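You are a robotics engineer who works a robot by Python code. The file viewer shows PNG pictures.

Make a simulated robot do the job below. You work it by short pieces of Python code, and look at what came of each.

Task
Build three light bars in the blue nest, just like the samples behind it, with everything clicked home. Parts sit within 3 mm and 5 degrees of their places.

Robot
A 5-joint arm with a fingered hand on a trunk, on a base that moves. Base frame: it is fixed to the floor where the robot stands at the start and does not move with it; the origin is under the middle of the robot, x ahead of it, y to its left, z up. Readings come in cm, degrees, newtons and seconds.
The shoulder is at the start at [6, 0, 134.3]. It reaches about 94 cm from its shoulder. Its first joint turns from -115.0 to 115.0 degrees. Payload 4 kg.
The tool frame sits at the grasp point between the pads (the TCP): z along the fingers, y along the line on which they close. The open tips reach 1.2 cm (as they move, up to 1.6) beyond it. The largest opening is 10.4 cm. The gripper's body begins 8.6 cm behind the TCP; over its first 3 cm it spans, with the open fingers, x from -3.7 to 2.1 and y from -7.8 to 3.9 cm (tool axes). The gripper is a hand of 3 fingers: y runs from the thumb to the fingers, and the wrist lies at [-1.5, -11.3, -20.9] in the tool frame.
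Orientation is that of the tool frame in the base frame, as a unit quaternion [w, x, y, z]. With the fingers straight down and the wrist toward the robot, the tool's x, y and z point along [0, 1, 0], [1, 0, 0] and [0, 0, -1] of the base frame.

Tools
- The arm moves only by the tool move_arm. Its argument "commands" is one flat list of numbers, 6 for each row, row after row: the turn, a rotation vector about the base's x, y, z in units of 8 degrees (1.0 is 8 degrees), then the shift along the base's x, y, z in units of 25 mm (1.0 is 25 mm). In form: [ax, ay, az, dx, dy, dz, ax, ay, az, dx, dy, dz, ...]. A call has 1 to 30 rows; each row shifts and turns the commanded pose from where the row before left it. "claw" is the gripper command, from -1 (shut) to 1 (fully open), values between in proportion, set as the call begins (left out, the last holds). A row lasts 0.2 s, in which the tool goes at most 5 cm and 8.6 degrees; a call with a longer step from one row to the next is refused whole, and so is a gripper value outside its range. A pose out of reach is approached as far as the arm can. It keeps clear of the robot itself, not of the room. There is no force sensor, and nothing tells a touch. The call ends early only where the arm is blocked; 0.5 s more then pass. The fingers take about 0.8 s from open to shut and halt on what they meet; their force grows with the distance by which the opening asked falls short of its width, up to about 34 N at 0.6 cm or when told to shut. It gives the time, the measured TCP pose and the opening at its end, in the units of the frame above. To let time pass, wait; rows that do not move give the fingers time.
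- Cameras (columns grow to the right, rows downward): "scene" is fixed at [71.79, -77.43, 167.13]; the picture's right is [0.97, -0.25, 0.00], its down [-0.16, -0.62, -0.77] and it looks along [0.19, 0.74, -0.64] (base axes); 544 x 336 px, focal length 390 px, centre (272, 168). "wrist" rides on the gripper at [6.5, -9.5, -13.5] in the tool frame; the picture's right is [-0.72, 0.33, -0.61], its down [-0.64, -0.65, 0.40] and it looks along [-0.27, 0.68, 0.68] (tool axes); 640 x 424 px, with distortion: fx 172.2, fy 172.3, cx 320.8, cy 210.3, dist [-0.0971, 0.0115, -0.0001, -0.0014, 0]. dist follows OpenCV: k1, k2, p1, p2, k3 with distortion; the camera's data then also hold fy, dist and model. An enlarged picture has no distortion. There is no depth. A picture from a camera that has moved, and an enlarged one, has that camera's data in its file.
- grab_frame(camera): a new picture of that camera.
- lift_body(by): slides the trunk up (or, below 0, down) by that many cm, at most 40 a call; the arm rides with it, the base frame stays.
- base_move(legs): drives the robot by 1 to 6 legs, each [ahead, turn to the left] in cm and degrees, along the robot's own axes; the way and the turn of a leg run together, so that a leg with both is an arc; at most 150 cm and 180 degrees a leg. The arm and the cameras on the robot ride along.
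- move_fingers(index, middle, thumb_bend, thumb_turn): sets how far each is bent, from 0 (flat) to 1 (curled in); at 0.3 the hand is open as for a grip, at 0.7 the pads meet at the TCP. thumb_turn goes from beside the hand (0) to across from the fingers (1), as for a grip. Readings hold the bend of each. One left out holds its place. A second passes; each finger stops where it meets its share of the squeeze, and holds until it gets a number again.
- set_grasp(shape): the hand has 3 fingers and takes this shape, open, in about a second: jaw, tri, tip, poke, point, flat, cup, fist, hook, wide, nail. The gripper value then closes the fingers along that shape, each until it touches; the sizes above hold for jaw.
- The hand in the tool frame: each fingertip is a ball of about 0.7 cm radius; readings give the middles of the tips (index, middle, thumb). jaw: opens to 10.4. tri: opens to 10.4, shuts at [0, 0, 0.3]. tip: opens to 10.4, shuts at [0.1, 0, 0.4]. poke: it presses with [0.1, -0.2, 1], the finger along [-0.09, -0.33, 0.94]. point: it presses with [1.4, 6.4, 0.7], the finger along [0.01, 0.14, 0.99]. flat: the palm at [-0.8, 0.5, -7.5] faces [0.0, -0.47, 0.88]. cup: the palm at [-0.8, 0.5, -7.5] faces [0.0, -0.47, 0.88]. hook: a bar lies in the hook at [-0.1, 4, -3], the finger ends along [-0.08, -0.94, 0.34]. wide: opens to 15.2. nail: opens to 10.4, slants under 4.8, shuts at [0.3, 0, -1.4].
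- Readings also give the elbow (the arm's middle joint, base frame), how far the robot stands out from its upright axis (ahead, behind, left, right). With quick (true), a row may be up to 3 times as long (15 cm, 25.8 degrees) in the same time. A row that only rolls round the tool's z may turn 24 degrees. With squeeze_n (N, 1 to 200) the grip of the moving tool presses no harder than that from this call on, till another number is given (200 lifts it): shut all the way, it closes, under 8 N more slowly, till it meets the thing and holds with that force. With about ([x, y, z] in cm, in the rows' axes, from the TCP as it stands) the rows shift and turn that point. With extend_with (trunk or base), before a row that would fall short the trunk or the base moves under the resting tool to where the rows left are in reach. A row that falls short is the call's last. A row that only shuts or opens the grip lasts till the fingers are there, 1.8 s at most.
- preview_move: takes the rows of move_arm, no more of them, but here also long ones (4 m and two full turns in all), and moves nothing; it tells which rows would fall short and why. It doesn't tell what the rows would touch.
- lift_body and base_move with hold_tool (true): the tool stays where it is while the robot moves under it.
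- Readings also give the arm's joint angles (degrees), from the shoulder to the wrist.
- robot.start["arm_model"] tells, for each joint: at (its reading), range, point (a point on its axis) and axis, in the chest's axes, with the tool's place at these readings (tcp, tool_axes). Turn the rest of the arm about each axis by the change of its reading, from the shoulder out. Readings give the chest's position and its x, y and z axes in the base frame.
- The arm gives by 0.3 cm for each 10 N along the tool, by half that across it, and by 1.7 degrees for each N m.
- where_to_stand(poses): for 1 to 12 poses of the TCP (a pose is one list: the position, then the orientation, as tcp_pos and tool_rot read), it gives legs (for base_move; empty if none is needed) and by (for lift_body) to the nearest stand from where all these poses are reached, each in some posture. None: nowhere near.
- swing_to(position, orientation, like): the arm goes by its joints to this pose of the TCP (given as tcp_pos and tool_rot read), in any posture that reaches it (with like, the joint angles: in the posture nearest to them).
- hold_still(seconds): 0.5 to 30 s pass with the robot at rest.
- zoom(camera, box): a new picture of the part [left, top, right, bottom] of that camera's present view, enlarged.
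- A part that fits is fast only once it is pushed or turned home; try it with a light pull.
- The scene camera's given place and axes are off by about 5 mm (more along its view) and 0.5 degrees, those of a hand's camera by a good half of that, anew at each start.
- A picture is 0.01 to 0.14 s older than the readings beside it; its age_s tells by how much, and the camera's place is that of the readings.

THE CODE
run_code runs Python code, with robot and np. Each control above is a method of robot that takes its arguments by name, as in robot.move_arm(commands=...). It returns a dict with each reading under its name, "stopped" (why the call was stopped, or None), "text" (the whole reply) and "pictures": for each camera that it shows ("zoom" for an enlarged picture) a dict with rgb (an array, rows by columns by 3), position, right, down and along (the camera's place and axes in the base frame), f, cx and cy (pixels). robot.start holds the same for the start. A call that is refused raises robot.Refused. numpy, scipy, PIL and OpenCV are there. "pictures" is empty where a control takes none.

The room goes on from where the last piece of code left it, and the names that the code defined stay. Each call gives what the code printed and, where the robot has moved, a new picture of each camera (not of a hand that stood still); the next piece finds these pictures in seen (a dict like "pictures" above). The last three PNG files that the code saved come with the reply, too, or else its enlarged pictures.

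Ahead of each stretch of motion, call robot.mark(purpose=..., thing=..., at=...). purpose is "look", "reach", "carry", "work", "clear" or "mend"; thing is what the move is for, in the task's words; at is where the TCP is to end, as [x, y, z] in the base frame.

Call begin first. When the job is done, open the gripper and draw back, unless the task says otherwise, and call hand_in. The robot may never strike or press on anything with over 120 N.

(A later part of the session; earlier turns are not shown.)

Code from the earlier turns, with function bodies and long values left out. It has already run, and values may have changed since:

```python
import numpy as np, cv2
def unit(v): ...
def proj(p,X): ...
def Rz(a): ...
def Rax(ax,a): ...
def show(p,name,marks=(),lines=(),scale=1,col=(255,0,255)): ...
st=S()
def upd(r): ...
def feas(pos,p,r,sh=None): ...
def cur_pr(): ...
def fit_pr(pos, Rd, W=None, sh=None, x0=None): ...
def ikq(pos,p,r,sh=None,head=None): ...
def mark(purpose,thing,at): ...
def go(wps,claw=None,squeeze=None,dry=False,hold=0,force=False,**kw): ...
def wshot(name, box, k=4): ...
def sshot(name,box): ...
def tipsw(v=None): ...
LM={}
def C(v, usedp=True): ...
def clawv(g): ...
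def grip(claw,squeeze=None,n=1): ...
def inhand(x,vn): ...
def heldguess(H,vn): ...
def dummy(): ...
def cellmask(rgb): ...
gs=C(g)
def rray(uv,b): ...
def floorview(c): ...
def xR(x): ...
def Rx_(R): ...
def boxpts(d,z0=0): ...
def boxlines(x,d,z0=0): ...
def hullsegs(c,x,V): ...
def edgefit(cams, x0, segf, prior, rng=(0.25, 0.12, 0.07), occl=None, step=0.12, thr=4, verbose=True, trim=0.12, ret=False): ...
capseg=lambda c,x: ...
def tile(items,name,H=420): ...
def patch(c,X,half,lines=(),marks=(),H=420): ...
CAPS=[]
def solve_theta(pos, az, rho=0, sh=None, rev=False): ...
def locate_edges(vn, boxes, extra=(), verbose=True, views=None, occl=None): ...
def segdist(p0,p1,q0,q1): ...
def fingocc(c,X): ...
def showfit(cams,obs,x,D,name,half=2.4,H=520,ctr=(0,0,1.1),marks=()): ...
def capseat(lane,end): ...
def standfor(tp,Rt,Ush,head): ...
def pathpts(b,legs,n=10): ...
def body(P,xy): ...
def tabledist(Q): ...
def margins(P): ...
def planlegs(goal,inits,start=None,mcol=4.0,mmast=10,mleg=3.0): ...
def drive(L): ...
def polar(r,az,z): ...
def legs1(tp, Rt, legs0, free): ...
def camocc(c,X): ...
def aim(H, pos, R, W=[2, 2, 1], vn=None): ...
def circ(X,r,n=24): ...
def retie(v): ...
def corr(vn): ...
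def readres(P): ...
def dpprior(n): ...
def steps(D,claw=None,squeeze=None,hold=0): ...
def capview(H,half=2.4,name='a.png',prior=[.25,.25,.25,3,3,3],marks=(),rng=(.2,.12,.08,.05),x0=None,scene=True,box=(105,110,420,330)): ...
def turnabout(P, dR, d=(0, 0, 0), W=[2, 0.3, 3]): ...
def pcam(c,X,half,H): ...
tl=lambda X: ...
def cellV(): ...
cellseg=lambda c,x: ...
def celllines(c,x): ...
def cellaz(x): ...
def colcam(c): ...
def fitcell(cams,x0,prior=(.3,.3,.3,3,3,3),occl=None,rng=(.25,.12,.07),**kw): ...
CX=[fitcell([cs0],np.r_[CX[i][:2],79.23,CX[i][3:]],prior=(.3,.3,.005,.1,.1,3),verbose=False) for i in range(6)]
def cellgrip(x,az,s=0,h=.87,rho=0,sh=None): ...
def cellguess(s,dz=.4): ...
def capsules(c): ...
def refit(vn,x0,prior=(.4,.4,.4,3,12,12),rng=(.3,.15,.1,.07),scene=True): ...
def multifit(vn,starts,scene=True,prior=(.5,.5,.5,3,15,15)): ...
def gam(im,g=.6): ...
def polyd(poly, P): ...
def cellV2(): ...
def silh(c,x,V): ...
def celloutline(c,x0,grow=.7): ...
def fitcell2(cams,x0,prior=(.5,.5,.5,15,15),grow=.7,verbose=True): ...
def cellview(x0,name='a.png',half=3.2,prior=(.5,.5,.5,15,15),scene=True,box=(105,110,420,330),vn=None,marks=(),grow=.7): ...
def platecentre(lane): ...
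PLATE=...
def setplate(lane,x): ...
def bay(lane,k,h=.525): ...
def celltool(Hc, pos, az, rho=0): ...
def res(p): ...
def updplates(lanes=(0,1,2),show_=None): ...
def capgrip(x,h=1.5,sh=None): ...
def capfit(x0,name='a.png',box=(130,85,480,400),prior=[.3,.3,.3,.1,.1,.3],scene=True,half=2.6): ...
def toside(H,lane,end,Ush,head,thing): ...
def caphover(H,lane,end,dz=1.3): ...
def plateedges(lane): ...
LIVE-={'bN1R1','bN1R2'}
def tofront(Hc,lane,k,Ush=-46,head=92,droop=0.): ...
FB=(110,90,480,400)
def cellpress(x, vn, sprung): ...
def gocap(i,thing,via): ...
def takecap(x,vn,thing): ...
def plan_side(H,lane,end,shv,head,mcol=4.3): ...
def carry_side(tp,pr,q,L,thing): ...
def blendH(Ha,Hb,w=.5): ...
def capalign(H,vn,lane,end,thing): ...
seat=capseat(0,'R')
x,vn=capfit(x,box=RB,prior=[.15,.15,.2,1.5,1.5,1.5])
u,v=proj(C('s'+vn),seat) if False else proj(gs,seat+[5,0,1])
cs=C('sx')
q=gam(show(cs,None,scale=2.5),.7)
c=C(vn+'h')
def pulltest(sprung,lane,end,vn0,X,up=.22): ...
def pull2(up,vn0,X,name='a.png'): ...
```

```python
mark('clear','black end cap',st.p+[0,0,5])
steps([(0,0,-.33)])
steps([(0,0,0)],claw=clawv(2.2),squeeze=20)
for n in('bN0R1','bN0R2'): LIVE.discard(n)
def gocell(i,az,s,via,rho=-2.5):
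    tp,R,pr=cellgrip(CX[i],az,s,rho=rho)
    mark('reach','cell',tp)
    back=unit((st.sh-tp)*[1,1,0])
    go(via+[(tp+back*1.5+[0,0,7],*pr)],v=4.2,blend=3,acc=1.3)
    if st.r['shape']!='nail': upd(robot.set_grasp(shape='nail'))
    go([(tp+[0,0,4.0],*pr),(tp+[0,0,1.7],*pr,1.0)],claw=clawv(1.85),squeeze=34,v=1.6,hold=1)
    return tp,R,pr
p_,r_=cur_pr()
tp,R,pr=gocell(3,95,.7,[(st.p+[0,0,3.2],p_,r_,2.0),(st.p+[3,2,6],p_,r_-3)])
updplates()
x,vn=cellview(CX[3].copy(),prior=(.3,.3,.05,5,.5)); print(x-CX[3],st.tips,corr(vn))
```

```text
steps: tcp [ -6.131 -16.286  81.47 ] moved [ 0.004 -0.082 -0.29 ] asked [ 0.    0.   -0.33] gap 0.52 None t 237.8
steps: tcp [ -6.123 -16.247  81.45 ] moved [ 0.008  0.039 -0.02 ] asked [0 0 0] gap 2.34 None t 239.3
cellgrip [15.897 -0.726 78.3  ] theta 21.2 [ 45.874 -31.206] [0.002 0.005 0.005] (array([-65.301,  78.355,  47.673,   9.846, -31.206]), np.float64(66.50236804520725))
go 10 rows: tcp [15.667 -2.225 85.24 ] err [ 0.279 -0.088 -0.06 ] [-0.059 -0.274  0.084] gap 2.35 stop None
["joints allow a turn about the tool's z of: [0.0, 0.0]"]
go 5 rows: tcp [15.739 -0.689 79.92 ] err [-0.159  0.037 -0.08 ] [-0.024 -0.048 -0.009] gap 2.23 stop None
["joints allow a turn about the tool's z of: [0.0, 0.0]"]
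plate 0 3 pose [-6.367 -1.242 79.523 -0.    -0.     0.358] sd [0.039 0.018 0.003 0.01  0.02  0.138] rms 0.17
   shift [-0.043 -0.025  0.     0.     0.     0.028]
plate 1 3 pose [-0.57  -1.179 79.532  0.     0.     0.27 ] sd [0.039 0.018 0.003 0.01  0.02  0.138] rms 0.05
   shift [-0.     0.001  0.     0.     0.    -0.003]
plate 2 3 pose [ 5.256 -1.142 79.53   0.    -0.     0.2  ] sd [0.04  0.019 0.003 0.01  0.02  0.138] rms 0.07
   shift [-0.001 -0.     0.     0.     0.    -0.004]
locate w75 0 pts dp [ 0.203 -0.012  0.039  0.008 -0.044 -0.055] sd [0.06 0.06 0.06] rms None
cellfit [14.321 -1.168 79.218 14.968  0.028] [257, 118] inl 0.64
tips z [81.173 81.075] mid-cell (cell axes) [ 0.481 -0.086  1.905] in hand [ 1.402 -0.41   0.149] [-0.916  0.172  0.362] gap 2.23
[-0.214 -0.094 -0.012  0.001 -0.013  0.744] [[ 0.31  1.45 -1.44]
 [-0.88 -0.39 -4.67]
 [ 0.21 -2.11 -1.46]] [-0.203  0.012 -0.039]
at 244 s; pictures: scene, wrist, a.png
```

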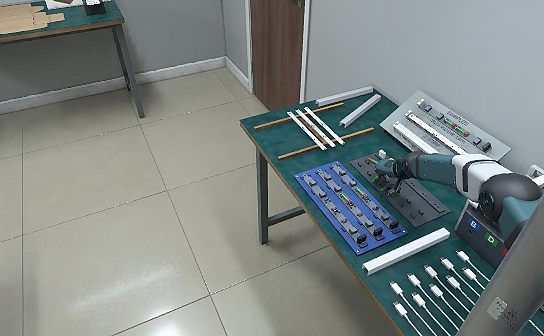

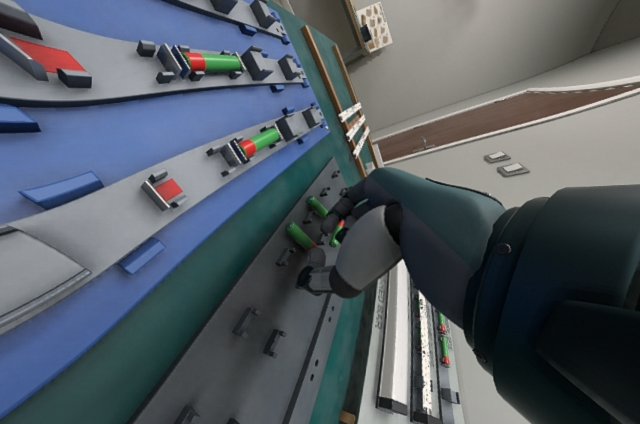

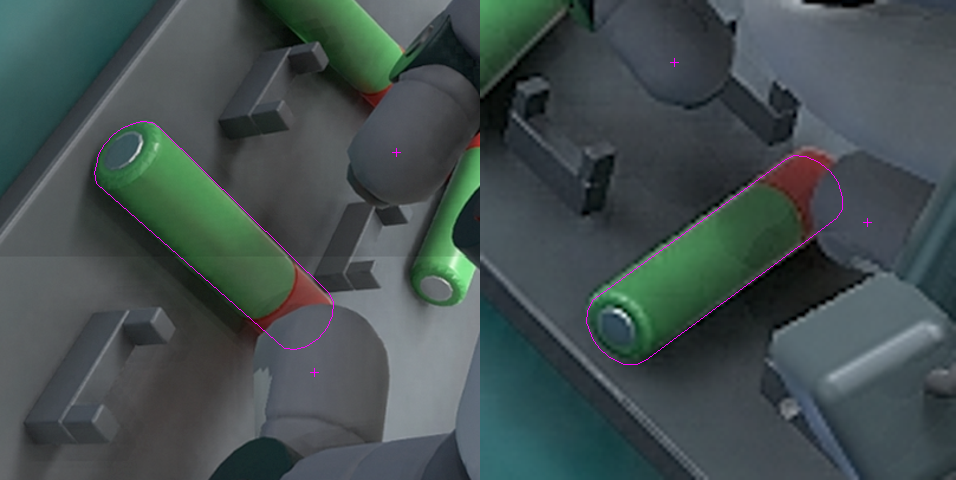

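```python
def takecell(x,vn,s):
    c=C(vn); xw=fitcell2([C(vn+'h')],x,prior=(.4,.4,.03,3,.3)); m=tipsw(c)[[0,2]].mean(0); o=(m-xw[:3])@xR(xw)
    d=xR(xw)@np.array([s-o[0],-o[1],0]); dz=79.57-m[2]; print('wrist only',xw[:3]-x[:3],'mid',o,'d',d,dz)
    steps([(d[0]*.7,d[1]*.7,dz*.35),(d[0]*.3,d[1]*.3,dz*.3),(0,0,dz*.2),(0,0,dz*.15)],hold=1)
    print('tips z',tipsw()[[0,2],2]+corr(vn)[2])
x_=takecell(x,vn,.62)
x,vn=cellview(CX[3].copy(),prior=(.3,.3,.05,5,.5)); print(x-CX[3],st.tips,corr(vn))
```

```text
cellfit [14.313 -1.204 79.225 14.045  0.001] [257] inl 0.92
wrist only [-0.007 -0.036  0.007] mid [ 0.497 -0.045  1.899] d [0.108 0.074 0.   ] -1.5539774989355095
steps: tcp [15.884 -0.575 78.45 ] moved [ 0.145  0.114 -1.47 ] asked [ 0.108  0.074 -1.554] gap 1.85 None t 245.5
tips z [79.681 79.629]
locate w76 0 pts dp [ 0.056  0.009  0.007  0.    -0.04   0.048] sd [0.06 0.06 0.06] rms None
cellfit [14.422 -1.106 79.183 13.722 -0.018] [258, 80] inl 0.73
tips z [79.714 79.661] mid-cell (cell axes) [0.717 0.202 0.505] in hand [ 1.075 -0.366 -1.227] [-0.919  0.153  0.363] gap 1.85
[-0.112 -0.032 -0.047 -0.005  0.033 -0.501] [[ 0.34  1.63 -1.42]
 [-0.88 -0.39 -4.67]
 [ 0.19 -1.7  -1.46]] [-0.056 -0.009 -0.007]
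at 246 s; pictures: scene, wrist, a.png
```

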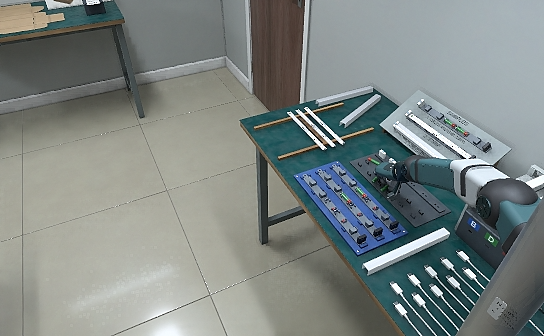

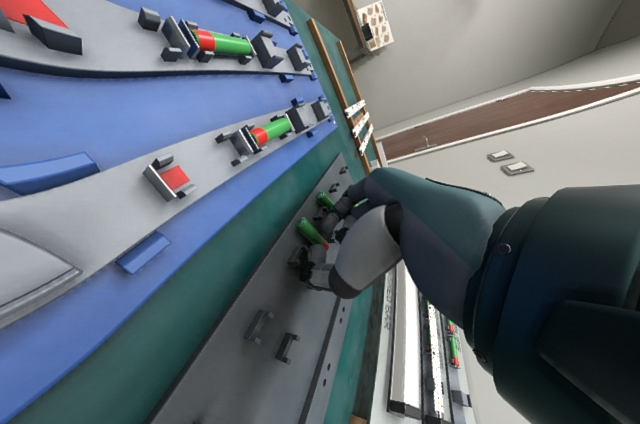

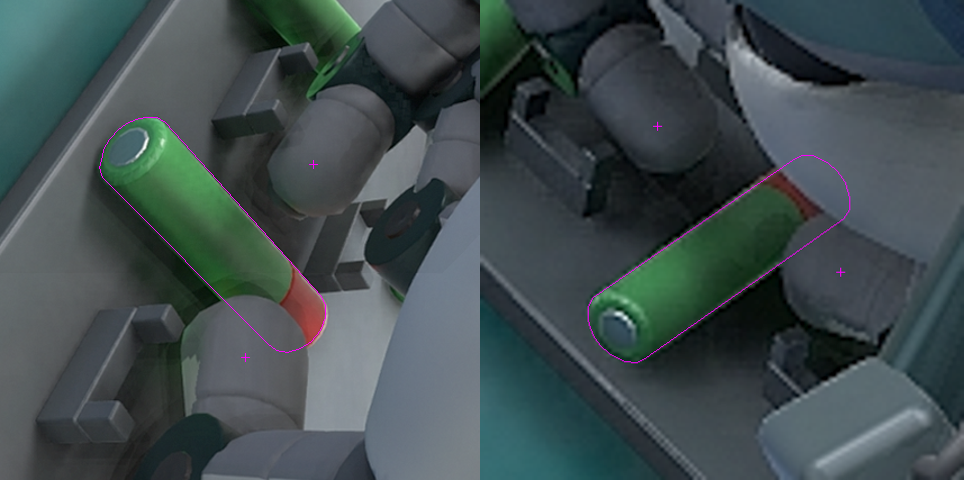

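```python
steps([(-.03,-.14,-.14)])
grip(-1,5)
mark('carry','cell',st.p+[0,0,2.4])
steps([(0,0,.8)]*3,hold=1)
x,vn=cellview(cellguess(.65),prior=(.4,.4,.4,12,12)); Hc=inhand(x,vn); print(cellaz(x),st.tips)
```

```text
steps: tcp [15.823 -0.675 78.18 ] moved [-0.061 -0.1   -0.27 ] asked [-0.03 -0.14 -0.14] gap 1.85 None t 246.1
grip: tcp [15.804 -0.671 78.18 ] gap 0.56 tips [[0.32, 0.94, -1.37], [-0.84, -0.44, -5.15], [0.33, -1.27, -1.61]] None t 247.4
steps: tcp [15.745 -0.813 80.77 ] moved [-0.059 -0.141  2.59 ] asked [0.  0.  2.4] gap 0.51 None t 248.5
locate w77 0 pts dp [ 0.111 -0.055  0.018 -0.048 -0.012 -0.018] sd [0.06 0.06 0.06] rms None
cellfit [14.466 -0.91  81.397  3.272  6.165] [241, 102] inl 0.68
tips z [81.954 82.077] mid-cell (cell axes) [ 0.404 -0.16   0.578] in hand [ 0.863 -0.022 -1.028] [-0.966 -0.025  0.258] gap 0.51
(np.float64(3.2722934902378893), np.float64(6.165380633579058)) [[ 0.32  0.94 -1.37]
 [-0.95 -0.46 -5.4 ]
 [ 0.33 -1.27 -1.61]]
at 249 s; pictures: scene, wrist, a.png
```

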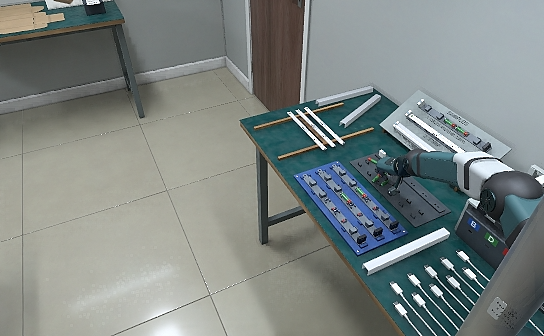

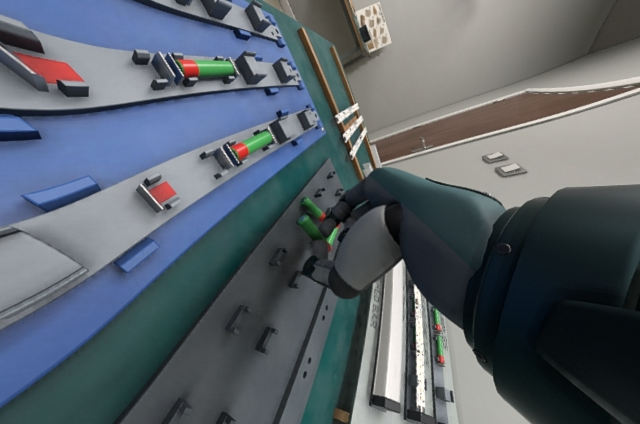

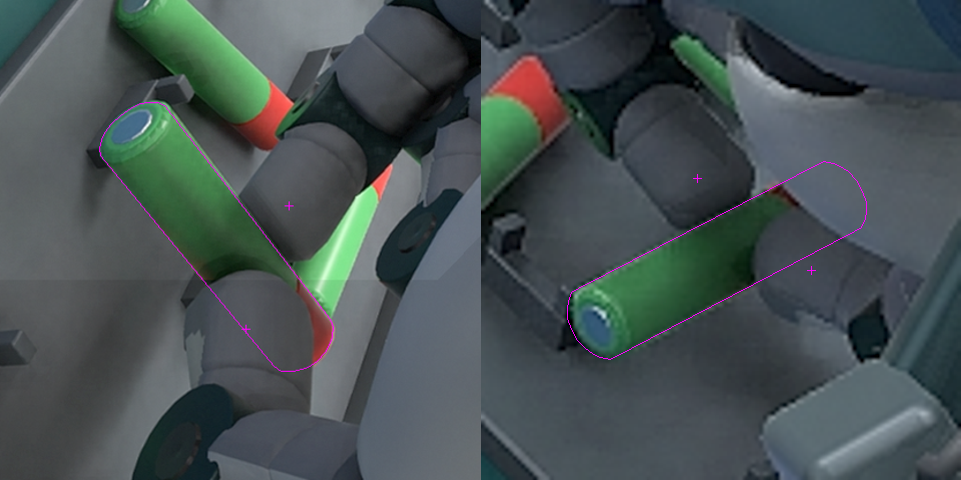

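```python
mark('carry','cell',bay(2,1))
go([(st.p+[-1,-2,3],48,-26),(polar(47,st.base[2]+58,87),50,-20)],v=3.5,blend=3,acc=1.0)
x,vn=cellview(lambda v: heldguess(Hc,v),prior=(.4,.4,.4,12,12)); Hc2=inhand(x,vn); print(cellaz(x),st.tips)
```

```text
go 12 rows: tcp [ 10.482 -32.495  86.9  ] err [ 0.087  0.111 -0.1  ] [-0.126  0.207 -0.317] gap 0.49 stop None
["joints allow a turn about the tool's z of: [0.0, 0.0]"]
locate w78 3 pts dp [ 0.248  0.029  0.051  0.004 -0.065 -0.084] sd [0.042 0.049 0.046] rms 0.36
cellfit [  9.282 -32.436  87.72  -12.149   1.298] [393, 164] inl 0.79
tips z [88.178 88.362] mid-cell (cell axes) [ 0.55  -0.122  0.538] in hand [ 0.919 -0.113 -1.007] [-0.981 -0.011  0.194] gap 0.49
(np.float64(-12.148859079777536), np.float64(1.2984291795427942)) [[ 0.3   0.82 -1.32]
 [-0.89 -0.32 -5.38]
 [ 0.25 -1.28 -1.54]]
at 251 s; pictures: scene, wrist, a.png
```

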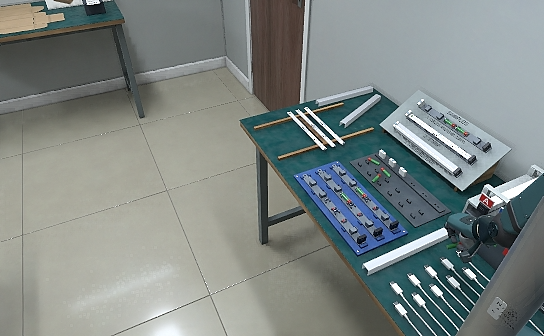

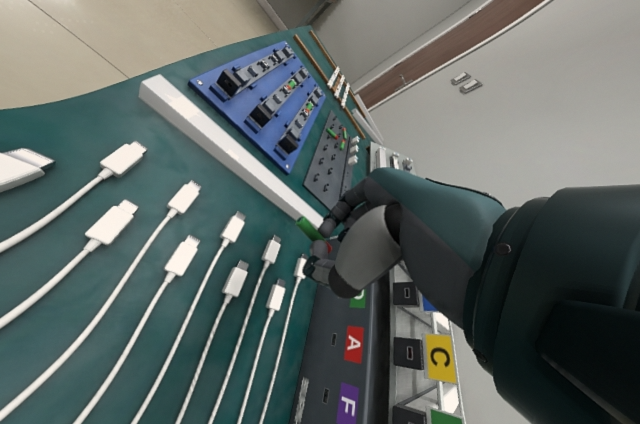

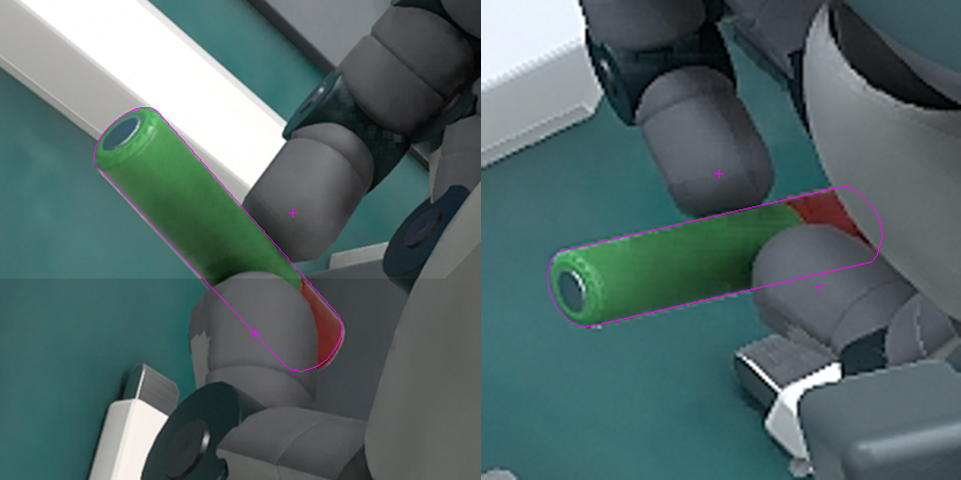

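```python
def tofront2(Hc,lane,k,lean,Ush=-46,head=92):
    Hn=(Hc[0].copy(),Rax([0,1,0],lean)@np.array([[-1,0,0],[0,1,0],[0,0,-1.]])); print('axis',Hn[1][:,0],Hc[1][:,0])
    tp,Rt=celltool(Hn,bay(lane,k),-90+PLATE[lane][5],rho=0); b,sh=standfor(tp,Rt,Ush,head); pr,e=fit_pr(tp,Rt,sh=sh); print(tp,b,sh,pr,ikq(tp,*pr,sh=sh,head=head))
    dv=b[1]-st.base[1]; L=planlegs(b,[[(-25,75-st.base[2]),(dv*.6,41),(dv*.5,-24)],[(-28,55),(34,51),(dv*.65,-18)]],mcol=min(4.3,margins(st.base[None])[0][0]-.3),mmast=9)
    return Hn,tp,Rt,L
Hn,tp,Rt,L=tofront2(Hc2,2,1,10)
print(pathpts(st.base,L,2))
dummy()
```

```text
axis [-0.985  0.     0.174] [-0.981 -0.011  0.194]
[ 5.388 -6.801 79.223] [-45.791  -1.614  92.   ] [-46.      4.382 112.469] [ 51.859 -16.34 ] (array([104.78 ,  46.797, 116.532, -21.47 , -16.34 ]), np.float64(42.87854102745079))
legs [[-26.63, 56.1], [30.64, 47.08], [59.12, -16.41]] cost 8.2 margins [np.float64(4.3), np.float64(8.7), np.float64(30.9)]
[[-16.633 -75.23    5.23 ]
 [-29.078 -79.577  33.28 ]
 [-38.017 -89.266  61.33 ]
 [-33.595 -74.71   84.87 ]
 [-35.354 -59.6   108.41 ]
 [-42.653 -30.981 100.205]
 [-45.792  -1.614  92.   ]]
at 251 s; pictures: a.png
```

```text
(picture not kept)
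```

```python
def cellhover(Hn,lane,k,L):
    tp,Rt=celltool(Hn,bay(lane,k),-90+PLATE[lane][5]); mark('carry','cell',tp)
    drive(L); pr,e=fit_pr(tp,Rt,W=[1,2,2]); print(pr,e,st.gap); tp=bay(lane,k)-feas(tp,*pr)[0]@Hn[0]
    r=np.linalg.norm((tp-st.sh)[:2]); a=np.degrees(np.arctan2(*(tp-st.sh)[1::-1]))
    go([(polar(46,60,88),*pr),(polar(min(r,49),a+15,87),*pr),(tp+[0,0,4.5],*pr),(tp+[0,0,1.6],*pr,2)],cyl=True,v=4.8,w=8.3,blend=3,acc=1.2,hold=1)
cellhover(Hn,2,1,L)
SKIP=['c0','n2']; updplates(); B=bay(2,1)
x,vn=cellview(lambda v: heldguess(Hn,v),box=FB,marks=[B]); Hc=inhand(x,vn); print('x-B',x[:3]-B,cellaz(x))
```

```text
drive: base [-45.5    -1.293  92.23 ] err [0.292 0.321 0.23 ] sh [-45.872   5.109 112.473] t 259.5 None []
[ 51.773 -17.16 ] [-0.508  0.031 -0.094] 0.5
go 32 rows: tcp [ 5.545 -6.815 80.77 ] err [ 0.159 -0.006 -0.062] [-0.247  0.07   0.118] gap 0.34 stop None
["joints allow a turn about the tool's z of: [0.0, 0.0]"]
plate 0 3 pose [-6.366 -1.24  79.523 -0.     0.     0.359] sd [0.039 0.018 0.003 0.01  0.02  0.138] rms 0.1
   shift [0.001 0.001 0.    0.    0.    0.001]
plate 1 3 pose [-0.57  -1.178 79.532  0.     0.     0.267] sd [0.039 0.018 0.003 0.01  0.02  0.138] rms 0.04
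   shift [ 0.     0.     0.     0.     0.    -0.003]
plate 2 1 pose [ 5.253 -1.14  79.53  -0.    -0.     0.202] sd [0.043 0.031 0.003 0.01  0.02  0.14 ] rms 0.01
   shift [-0.003  0.002  0.     0.     0.     0.002]
locate w79 1 pts dp [-0.028  0.071 -0.041 -0.065  0.052  0.054] sd [0.057 0.03  0.035] rms 0.2
cellfit [  5.368  -5.648  81.561 -89.045   4.588] [299, 93] inl 0.80
tips z [82.006 82.166] mid-cell (cell axes) [ 0.571 -0.053  0.481] in hand [ 0.964 -0.182 -0.998] [-0.994  0.012  0.107] gap 0.34
x-B [0.1   0.073 1.506] (np.float64(-89.04503054039756), np.float64(4.588439053007841))
at 267 s; pictures: scene, wrist, a.png
```

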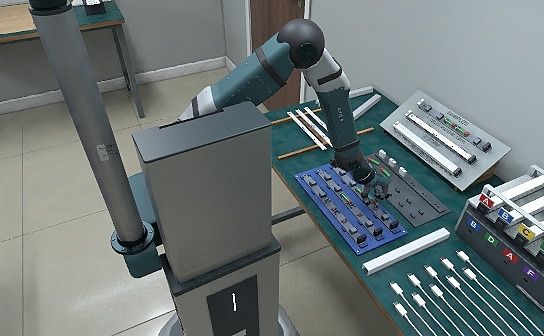

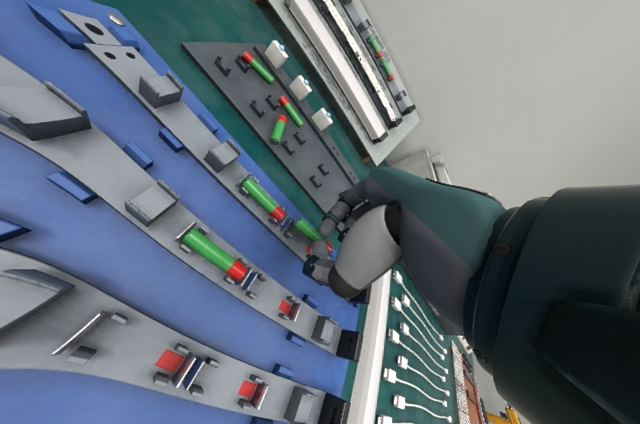

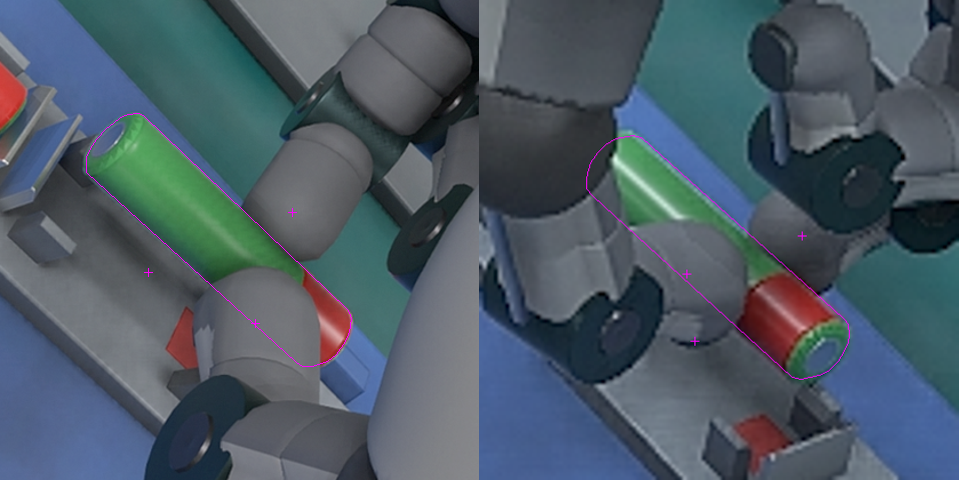

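```python
def baylines(lane,k):
    P=PLATE[lane]; R=xR(P); c=P[:3]+R@[0,(.82,-4.58)[k],0]; out=[]
    for s in(-1,1):
        q=[c+R@[a,s*2.3,z] for a,z in((-.7,0),(-.7,1.0),(.7,1.0),(.7,0))]; out+=[[q[i],q[i+1]] for i in range(3)]
    return out
def bayview(x,vn,lane,k,name='a.png'):
    B=bay(lane,k); tile([gam(patch(c_,B+[0,0,.6],3.3,celllines(c_,x)+baylines(lane,k),[B],H=560),.8) for c_ in (C(vn+'h'),C('s'+vn))],name,560)
mark('work','cell',st.p+[0,0,-2])
d=B-x[:3]
steps([(d[0]*.6,d[1]*.6,-.3),(d[0]*.4,d[1]*.4,-.25)],hold=1)
x,vn=cellview(lambda v: heldguess(Hc,v),box=FB,marks=[B]); Hc=inhand(x,vn); print('x-B',x[:3]-B,cellaz(x)); bayview(x,vn,2,1)
```

```text
steps: tcp [ 5.343 -6.856 80.31 ] moved [-0.202 -0.041 -0.46 ] asked [-0.1   -0.073 -0.55 ] gap 0.34 None t 267.8
locate w80 1 pts dp [ 0.014  0.008 -0.001 -0.084 -0.017  0.035] sd [0.057 0.029 0.035] rms 0.01
cellfit [  5.157  -5.714  81.122 -89.406   5.185] [333, 94] inl 0.82
tips z [81.559 81.72 ] mid-cell (cell axes) [ 0.59  -0.062  0.466] in hand [ 0.977 -0.171 -1.008] [-0.995  0.007  0.096] gap 0.34
x-B [-0.112  0.007  1.067] (np.float64(-89.40569847396671), np.float64(5.184924331474321))
at 268 s; pictures: scene, wrist, a.png
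```

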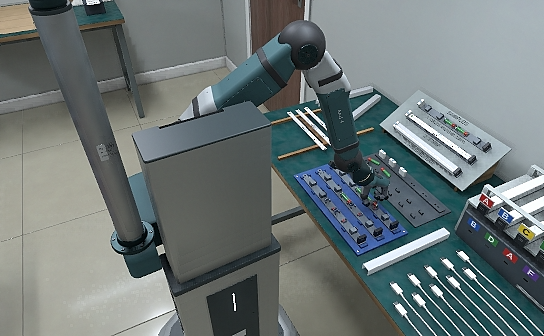

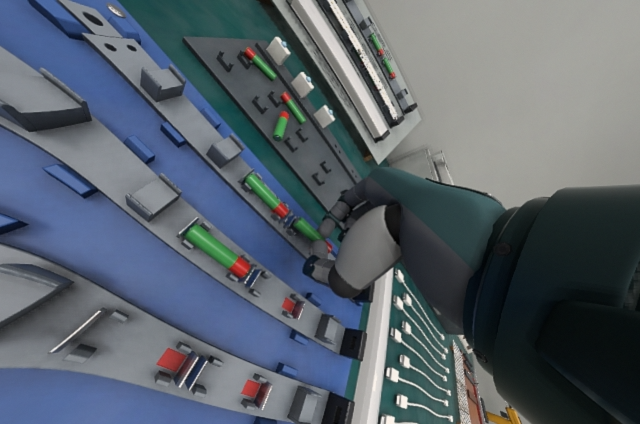

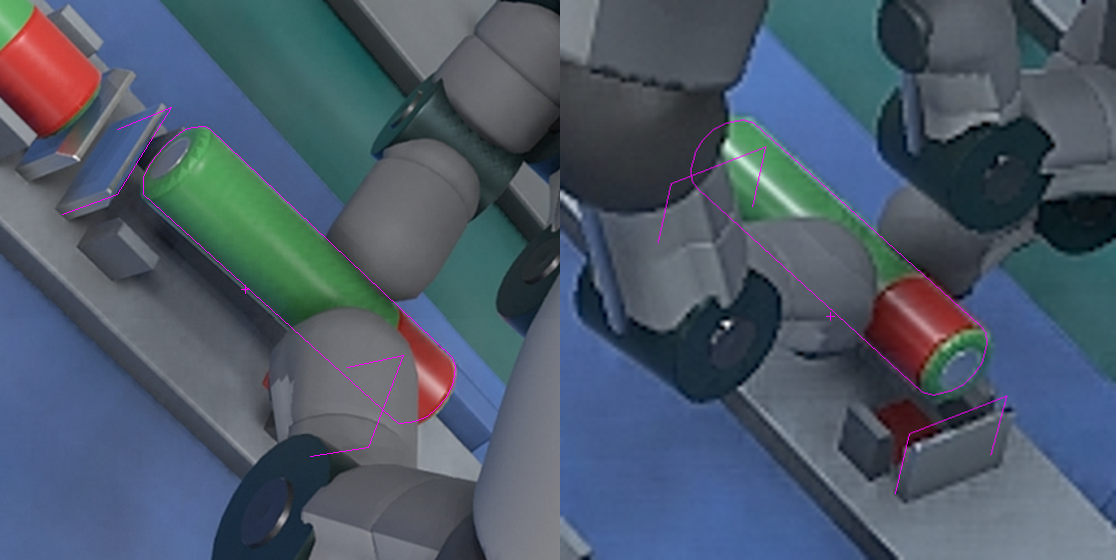

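```python
zc=st.p[2]
steps([(0.08,0,-.3),(0,0,-.3),(0,0,-.3)],hold=1)
x,vn=cellview(lambda v: heldguess(Hc,v),box=FB,marks=[B]); print('x-B',x[:3]-B,cellaz(x)); bayview(x,vn,2,1)
```

```text
steps: tcp [ 5.492 -6.825 79.36 ] moved [ 0.149  0.031 -0.95 ] asked [ 0.08  0.   -0.9 ] gap 0.4 None t 269.1
locate w81 1 pts dp [ 0.081  0.067  0.127 -0.086 -0.109  0.08 ] sd [0.06  0.03  0.037] rms 0.3
cellfit [  5.272  -5.724  80.489 -89.809  -7.66 ] [358, 119] inl 0.71
tips z [80.628 80.874] mid-cell (cell axes) [ 0.538 -0.009  0.337] in hand [ 0.847 -0.195 -1.244] [-0.95   0.     0.314] gap 0.4
x-B [ 0.004 -0.004  0.434] (np.float64(-89.80864613228103), np.float64(-7.660385311662554))
at 269 s; pictures: scene, wrist, a.png
```

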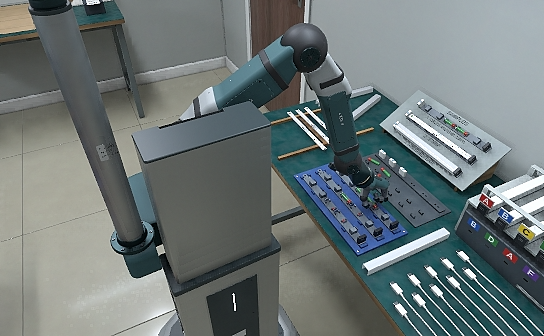

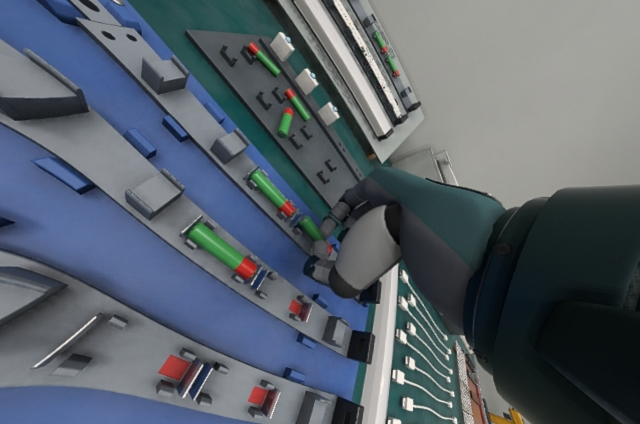

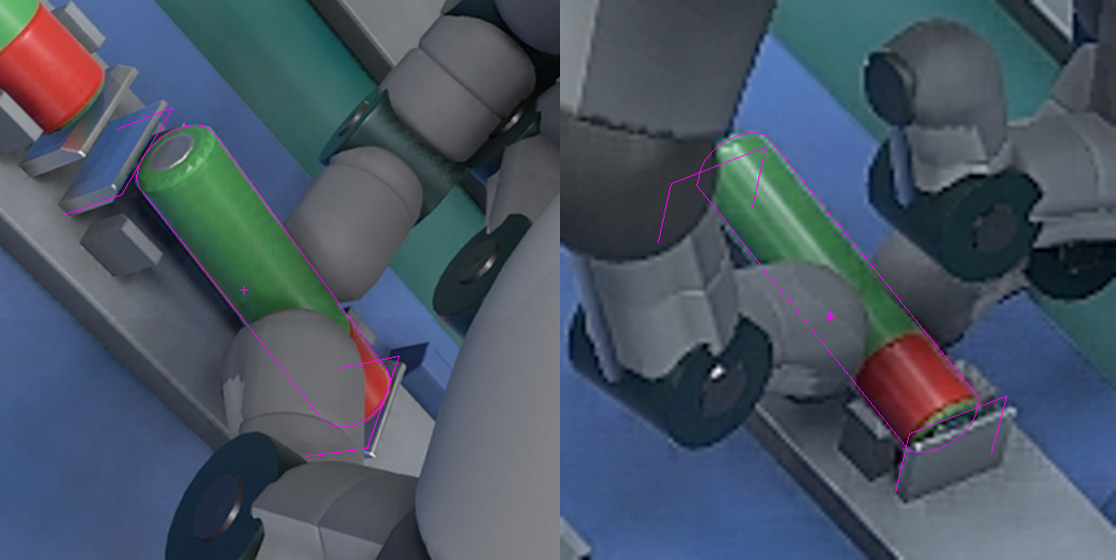

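```python
steps([(0,0,0)]+[(0,0,-.25)]*4,claw=-1,squeeze=25,hold=2)
print('sprung',st.p[2]-(zc-1.9))
x,vn=cellview(np.r_[B+[0,0,.1],x[3:]],box=FB,marks=[B]); print('x-B',x[:3]-B,cellaz(x),st.tips); bayview(x,vn,2,1)
```

```text
steps: tcp [ 5.508 -6.797 78.76 ] moved [ 0.016  0.027 -0.6  ] asked [ 0.  0. -1.] gap 0.49 None t 270.6
sprung 0.3500000000000085
locate w82 1 pts dp [ 0.007  0.048  0.018  0.067 -0.062  0.1  ] sd [0.059 0.029 0.035] rms 0.21
cellfit [  5.375  -5.776  80.268 -89.481  -4.808] [362, 112] inl 0.77
tips z [80.313 80.385] mid-cell (cell axes) [ 0.484 -0.051  0.122] in hand [ 0.754 -0.158 -1.555] [-0.965  0.006  0.264] gap 0.49
x-B [ 0.106 -0.055  0.213] (np.float64(-89.48084355368117), np.float64(-4.808355513483723)) [[ 0.34  0.67 -1.52]
 [-0.82 -0.23 -5.78]
 [ 0.17 -1.08 -1.57]]
at 271 s; pictures: scene, wrist, a.png
```

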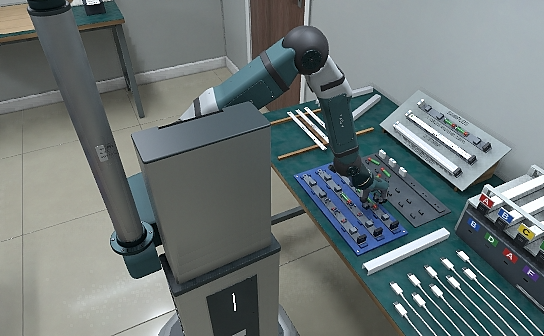

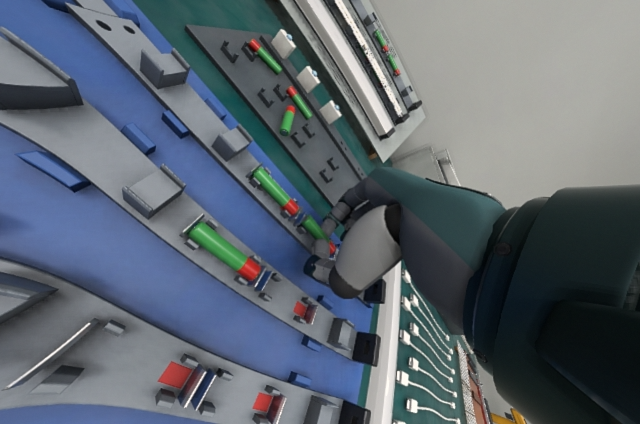

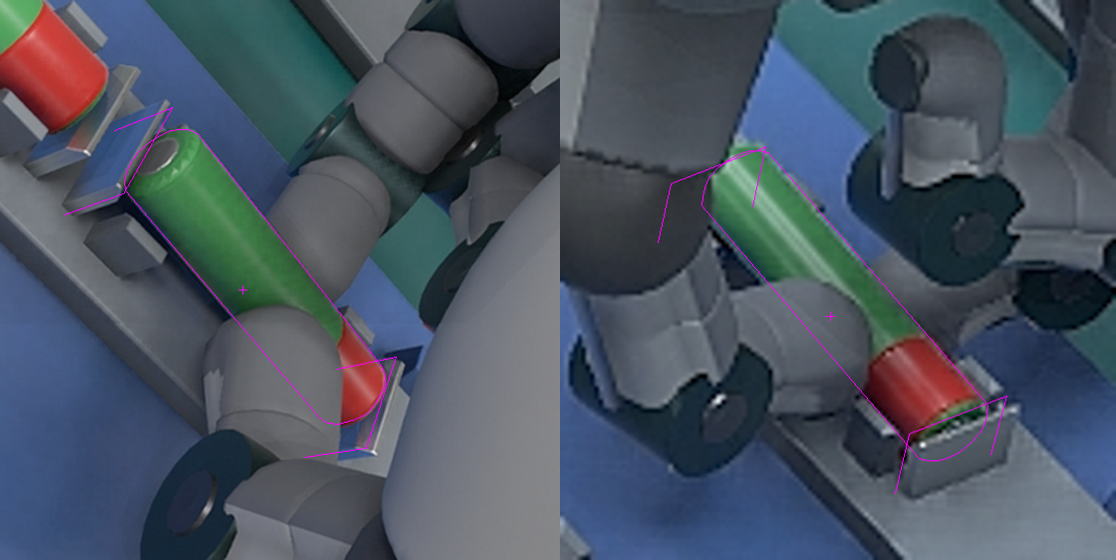

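```python
xp=x.copy(); xp[:3]=B+[.06,.25,0]
cellpress(xp,vn,0.35)
x2,vn=cellview(np.r_[B,Rx_(Rz(-89.8))],box=FB,marks=[B],prior=(.2,.2,.3,2,4)); print('x-B',x2[:3]-B,cellaz(x2),st.tips); bayview(x2,vn,2,1)
```

```text
steps: tcp [ 5.653 -6.837 78.78 ] moved [ 0.145 -0.039  0.02 ] asked [0.   0.   0.35] gap 1.83 None t 271.9
steps: tcp [ 5.266 -6.066 80.67 ] moved [-0.387  0.77   1.89 ] asked [-0.251  0.824  1.96 ] gap 1.72 None t 272.9
steps: tcp [ 5.272 -6.037 80.65 ] moved [ 0.006  0.029 -0.02 ] asked [0 0 0] gap 0.02 None t 274.2
steps: tcp [ 5.633 -5.966 79.72 ] moved [ 0.361  0.071 -0.93 ] asked [ 0.091  0.017 -2.   ] gap 0.02 None t 275.8
commanded z 78.72, sprung 1.0
locate w83 1 pts dp [ 0.003  0.108  0.075  0.065 -0.105  0.026] sd [0.058 0.03  0.035] rms 0.29
cellfit [  5.131  -5.836  80.346 -89.477   2.069] [192, 84] inl 0.55
tips z [81.153 81.336] mid-cell (cell axes) [-0.485  0.397  0.917] in hand [-0.026 -0.536 -0.597] [-0.99  -0.002  0.142] gap 0.02
x-B [-0.138 -0.116  0.291] (np.float64(-89.47722443465588), np.float64(2.069302958366229)) [[ 0.47  0.35 -1.51]
 [-0.89 -0.2  -5.89]
 [ 0.16 -0.65 -1.65]]
at 276 s; pictures: scene, wrist, a.png
```

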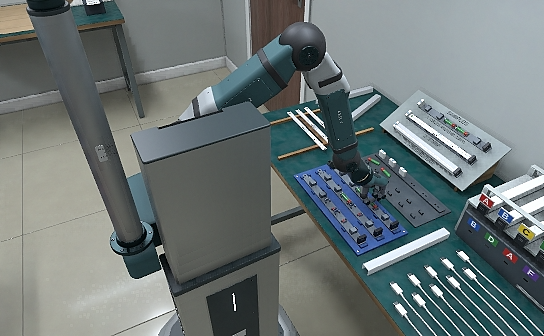

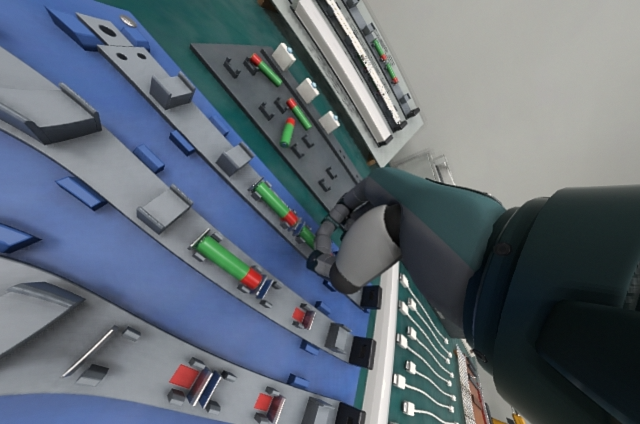

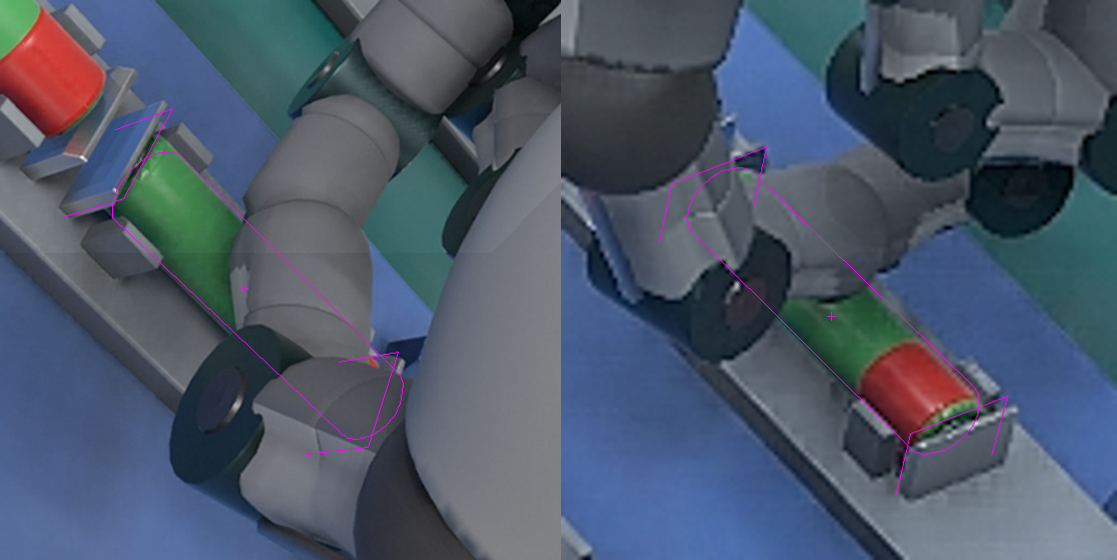

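```python
print([(k,LM[k]) for k in('c0','c1','c2')],CAPS[:3])
mark('clear','cell',st.p+[0,0,4])
steps([(0,0,.5),(0,0,.55)])
p_,r_=cur_pr()
tp,R,pr=gocap(2,'white end cap',[(st.p+[1,.5,4.2],p_,r_+3)])
SKIP=['n2']
updplates()
x,vn=capfit(CAPS[2].copy(),prior=[.2,.2,.05,.1,.1,1.5]); print(x-CAPS[2],corr(vn))
def checkcells(bays,name='b.png'):
    ims=[]
    for l,k in bays:
        B=bay(l,k); u,v=proj(gs,B); sshot('sc',[int(u)-44,int(v)-27,int(u)+44,int(v)+27]); c=C('sc')
        x0=np.r_[B,Rx_(Rz(-90+PLATE[l][5]))]; xx=fitcell2([c],x0,prior=(.03,.05,.4,1,6),grow=.4,verbose=False); print((l,k),xx[:3]-B,np.array(cellaz(xx)))
        ims.append(gam(patch(c,B+[0,0,.3],3.2,celllines(c,x0),H=420),.8))
    tile(ims,name,420)
checkcells([(2,0),(2,1),(1,0)])
```

```text
[('c0', array([23.406, 12.357, 81.714])), ('c1', array([23.447,  6.969, 81.704])), ('c2', array([23.433,  1.571, 81.719]))] [array([23.36 , 12.344, 79.4  ,  0.   ,  0.   ,  0.209]), array([23.383,  6.948, 79.4  , -0.   ,  0.   ,  0.222]), array([23.4  ,  1.549, 79.4  ,  0.   ,  0.   ,  0.218])]
steps: tcp [ 5.603 -5.858 79.69 ] moved [-0.029  0.108 -0.03 ] asked [0.   0.   1.05] gap 0.02 None t 276.8
cap grip [23.441  1.489 81.264] [52.881 -5.292] 3.1850392953717286
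go 7 rows: tcp [20.793  1.291 87.3  ] err [-0.147 -0.198  0.036] [-0.298  0.273  0.345] gap 0.02 stop None
["joints allow a turn about the tool's z of: [0.0, 0.0]"]
go 3 rows: tcp [23.507  1.403 83.66 ] err [ 0.067 -0.086  0.096] [ 0.171  0.049 -0.378] gap 3.14 stop None
["joints allow a turn about the tool's z of: [0.0, 0.0]"]
plate 0 3 pose [-6.367 -1.242 79.523 -0.    -0.     0.361] sd [0.039 0.018 0.003 0.01  0.02  0.138] rms 0.1
   shift [-0.001 -0.002  0.     0.     0.     0.002]
plate 1 3 pose [-0.571 -1.178 79.532  0.     0.     0.265] sd [0.039 0.018 0.003 0.01  0.02  0.138] rms 0.06
   shift [-0.002  0.     0.     0.     0.    -0.002]
plate 2 3 pose [ 5.218 -1.164 79.53  -0.     0.     0.221] sd [0.04  0.019 0.003 0.01  0.02  0.138] rms 0.14
   shift [-0.034 -0.024  0.     0.     0.     0.019]
locate w84 3 pts dp [ 0.015 -0.009  0.168  0.019  0.03  -0.02 ] sd [0.02  0.01  0.028] rms 0.53
fit [23.453  1.584 79.36   0.01   0.636  0.155] d [ 0.052  0.035 -0.041  0.008  0.635 -0.062] n [95, 108] inl 0.97
euler [0.155 0.636 0.01 ] tips in cap axes [[2.06, -0.11, 3.84], [-2.49, -0.15, 3.91]] gap 3.14 in hand [0.357 0.04  4.233]
[ 0.052  0.035 -0.041  0.009  0.635 -0.062] [-0.093  0.047 -0.054]
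(2, 0) [-0.011  0.029  0.09 ] [-89.423   1.051]
(2, 1) [-0.017  0.048  0.075] [-89.648   1.181]
(1, 0) [-0.021  0.049  0.082] [-89.505   1.066]
at 281 s; pictures: scene, wrist, a.png, b.png
```

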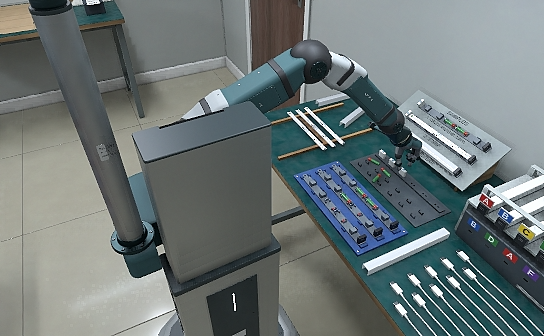

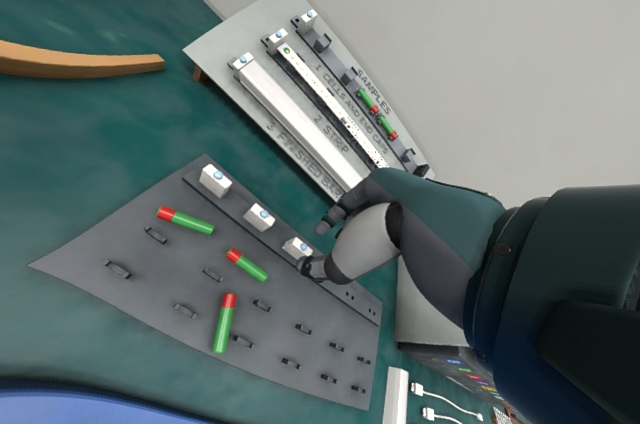

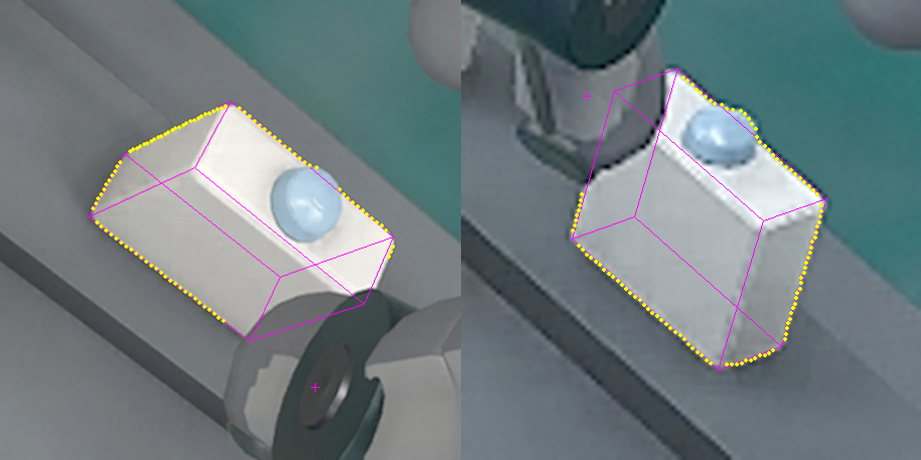

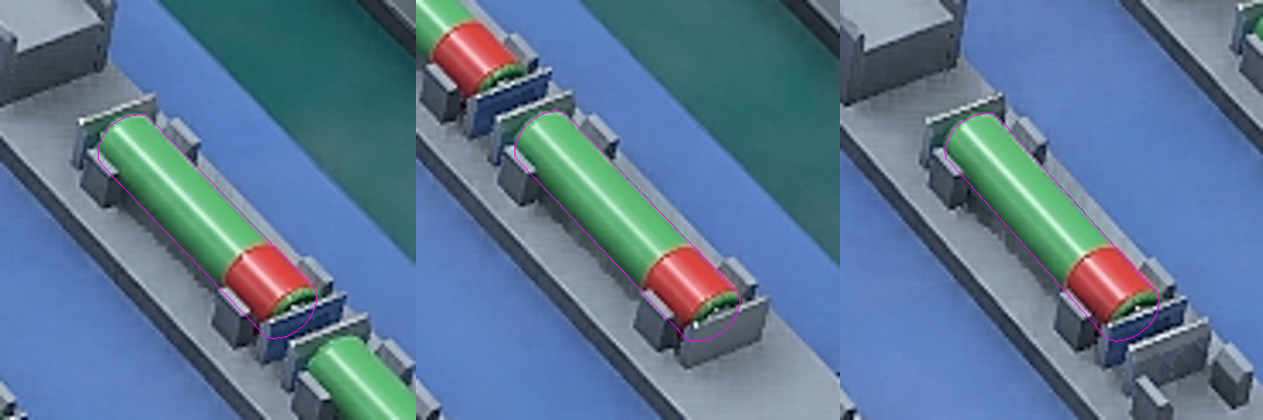

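```python
LIVE.discard('c2'); x[3:5]=0
H,vn=takecap(x,vn,'white end cap')
for shv in[(-10,-61),(-10.5,-62),(-11.5,-62)]:
    seat,tp,pr,q,L=plan_side(H,0,'L',shv,6)
```

```text
d [ 0.079  0.075 -2.382]
steps: tcp [23.388  1.417 81.16 ] moved [-0.12   0.014 -2.5  ] asked [ 0.079  0.075 -2.382] gap 2.15 None t 282.3
grip: tcp [23.405  1.403 81.16 ] gap 0.55 tips [[0.09, 0.94, 0.36], [-0.9, -0.25, -5.23], [0.06, -1.14, 0.32]] None t 283.8
steps: tcp [23.362  1.595 84.74 ] moved [-0.043  0.192  3.58 ] asked [0.  0.  3.5] gap 0.56 None t 285.1
locate w85 2 pts dp [ 0.117  0.027  0.099 -0.006  0.037  0.033] sd [0.03  0.013 0.044] rms 0.61
fit [23.318  1.714 82.927  0.395  0.02   0.75 ] d [-0.058 -0.035  0.058  0.119  0.038  0.839] n [62, 71] inl 0.98
euler [0.75  0.017 0.395] tips in cap axes [[0.85, 0.07, 1.47], [-1.04, 0.04, 1.48]] gap 0.56 in hand [ 0.123 -0.098  1.802]
H [ 0.123 -0.098  1.802] turn from nominal [-0.003  0.119 -0.839]
exact V -43.29911871423543 pr [52.836 -4.931] err [0.018 0.266 0.763] q [-80.349  69.426  58.042  15.368  -4.931] 64.31530082564676
legs [[-48.21, 18.19], [-29.73, -35.97], [26.24, -68.45]] cost 7.6 margins [np.float64(4.3), np.float64(8.8), np.float64(30.5)]
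exact V -49.31626002846784 pr [52.835 -5.059] err [0.014 0.189 0.542] q [-80.026  71.585  53.549  17.701  -5.059] 65.3285547217416
legs [[-47.59, 18.35], [-30.89, -37.16], [25.63, -67.42]] cost 7.6 margins [np.float64(4.3), np.float64(8.7), np.float64(30.5)]
exact V -61.35054265693267 pr [52.835 -5.351] err [0.001 0.013 0.036] q [-79.287  71.726  53.251  17.857  -5.351] 65.39222994132827
legs [[-48.3, 18.17], [-29.38, -35.67], [24.13, -68.73]] cost 7.6 margins [np.float64(4.3), np.float64(8.7), np.float64(30.5)]
at 285 s; pictures: scene, wrist, a.png
```

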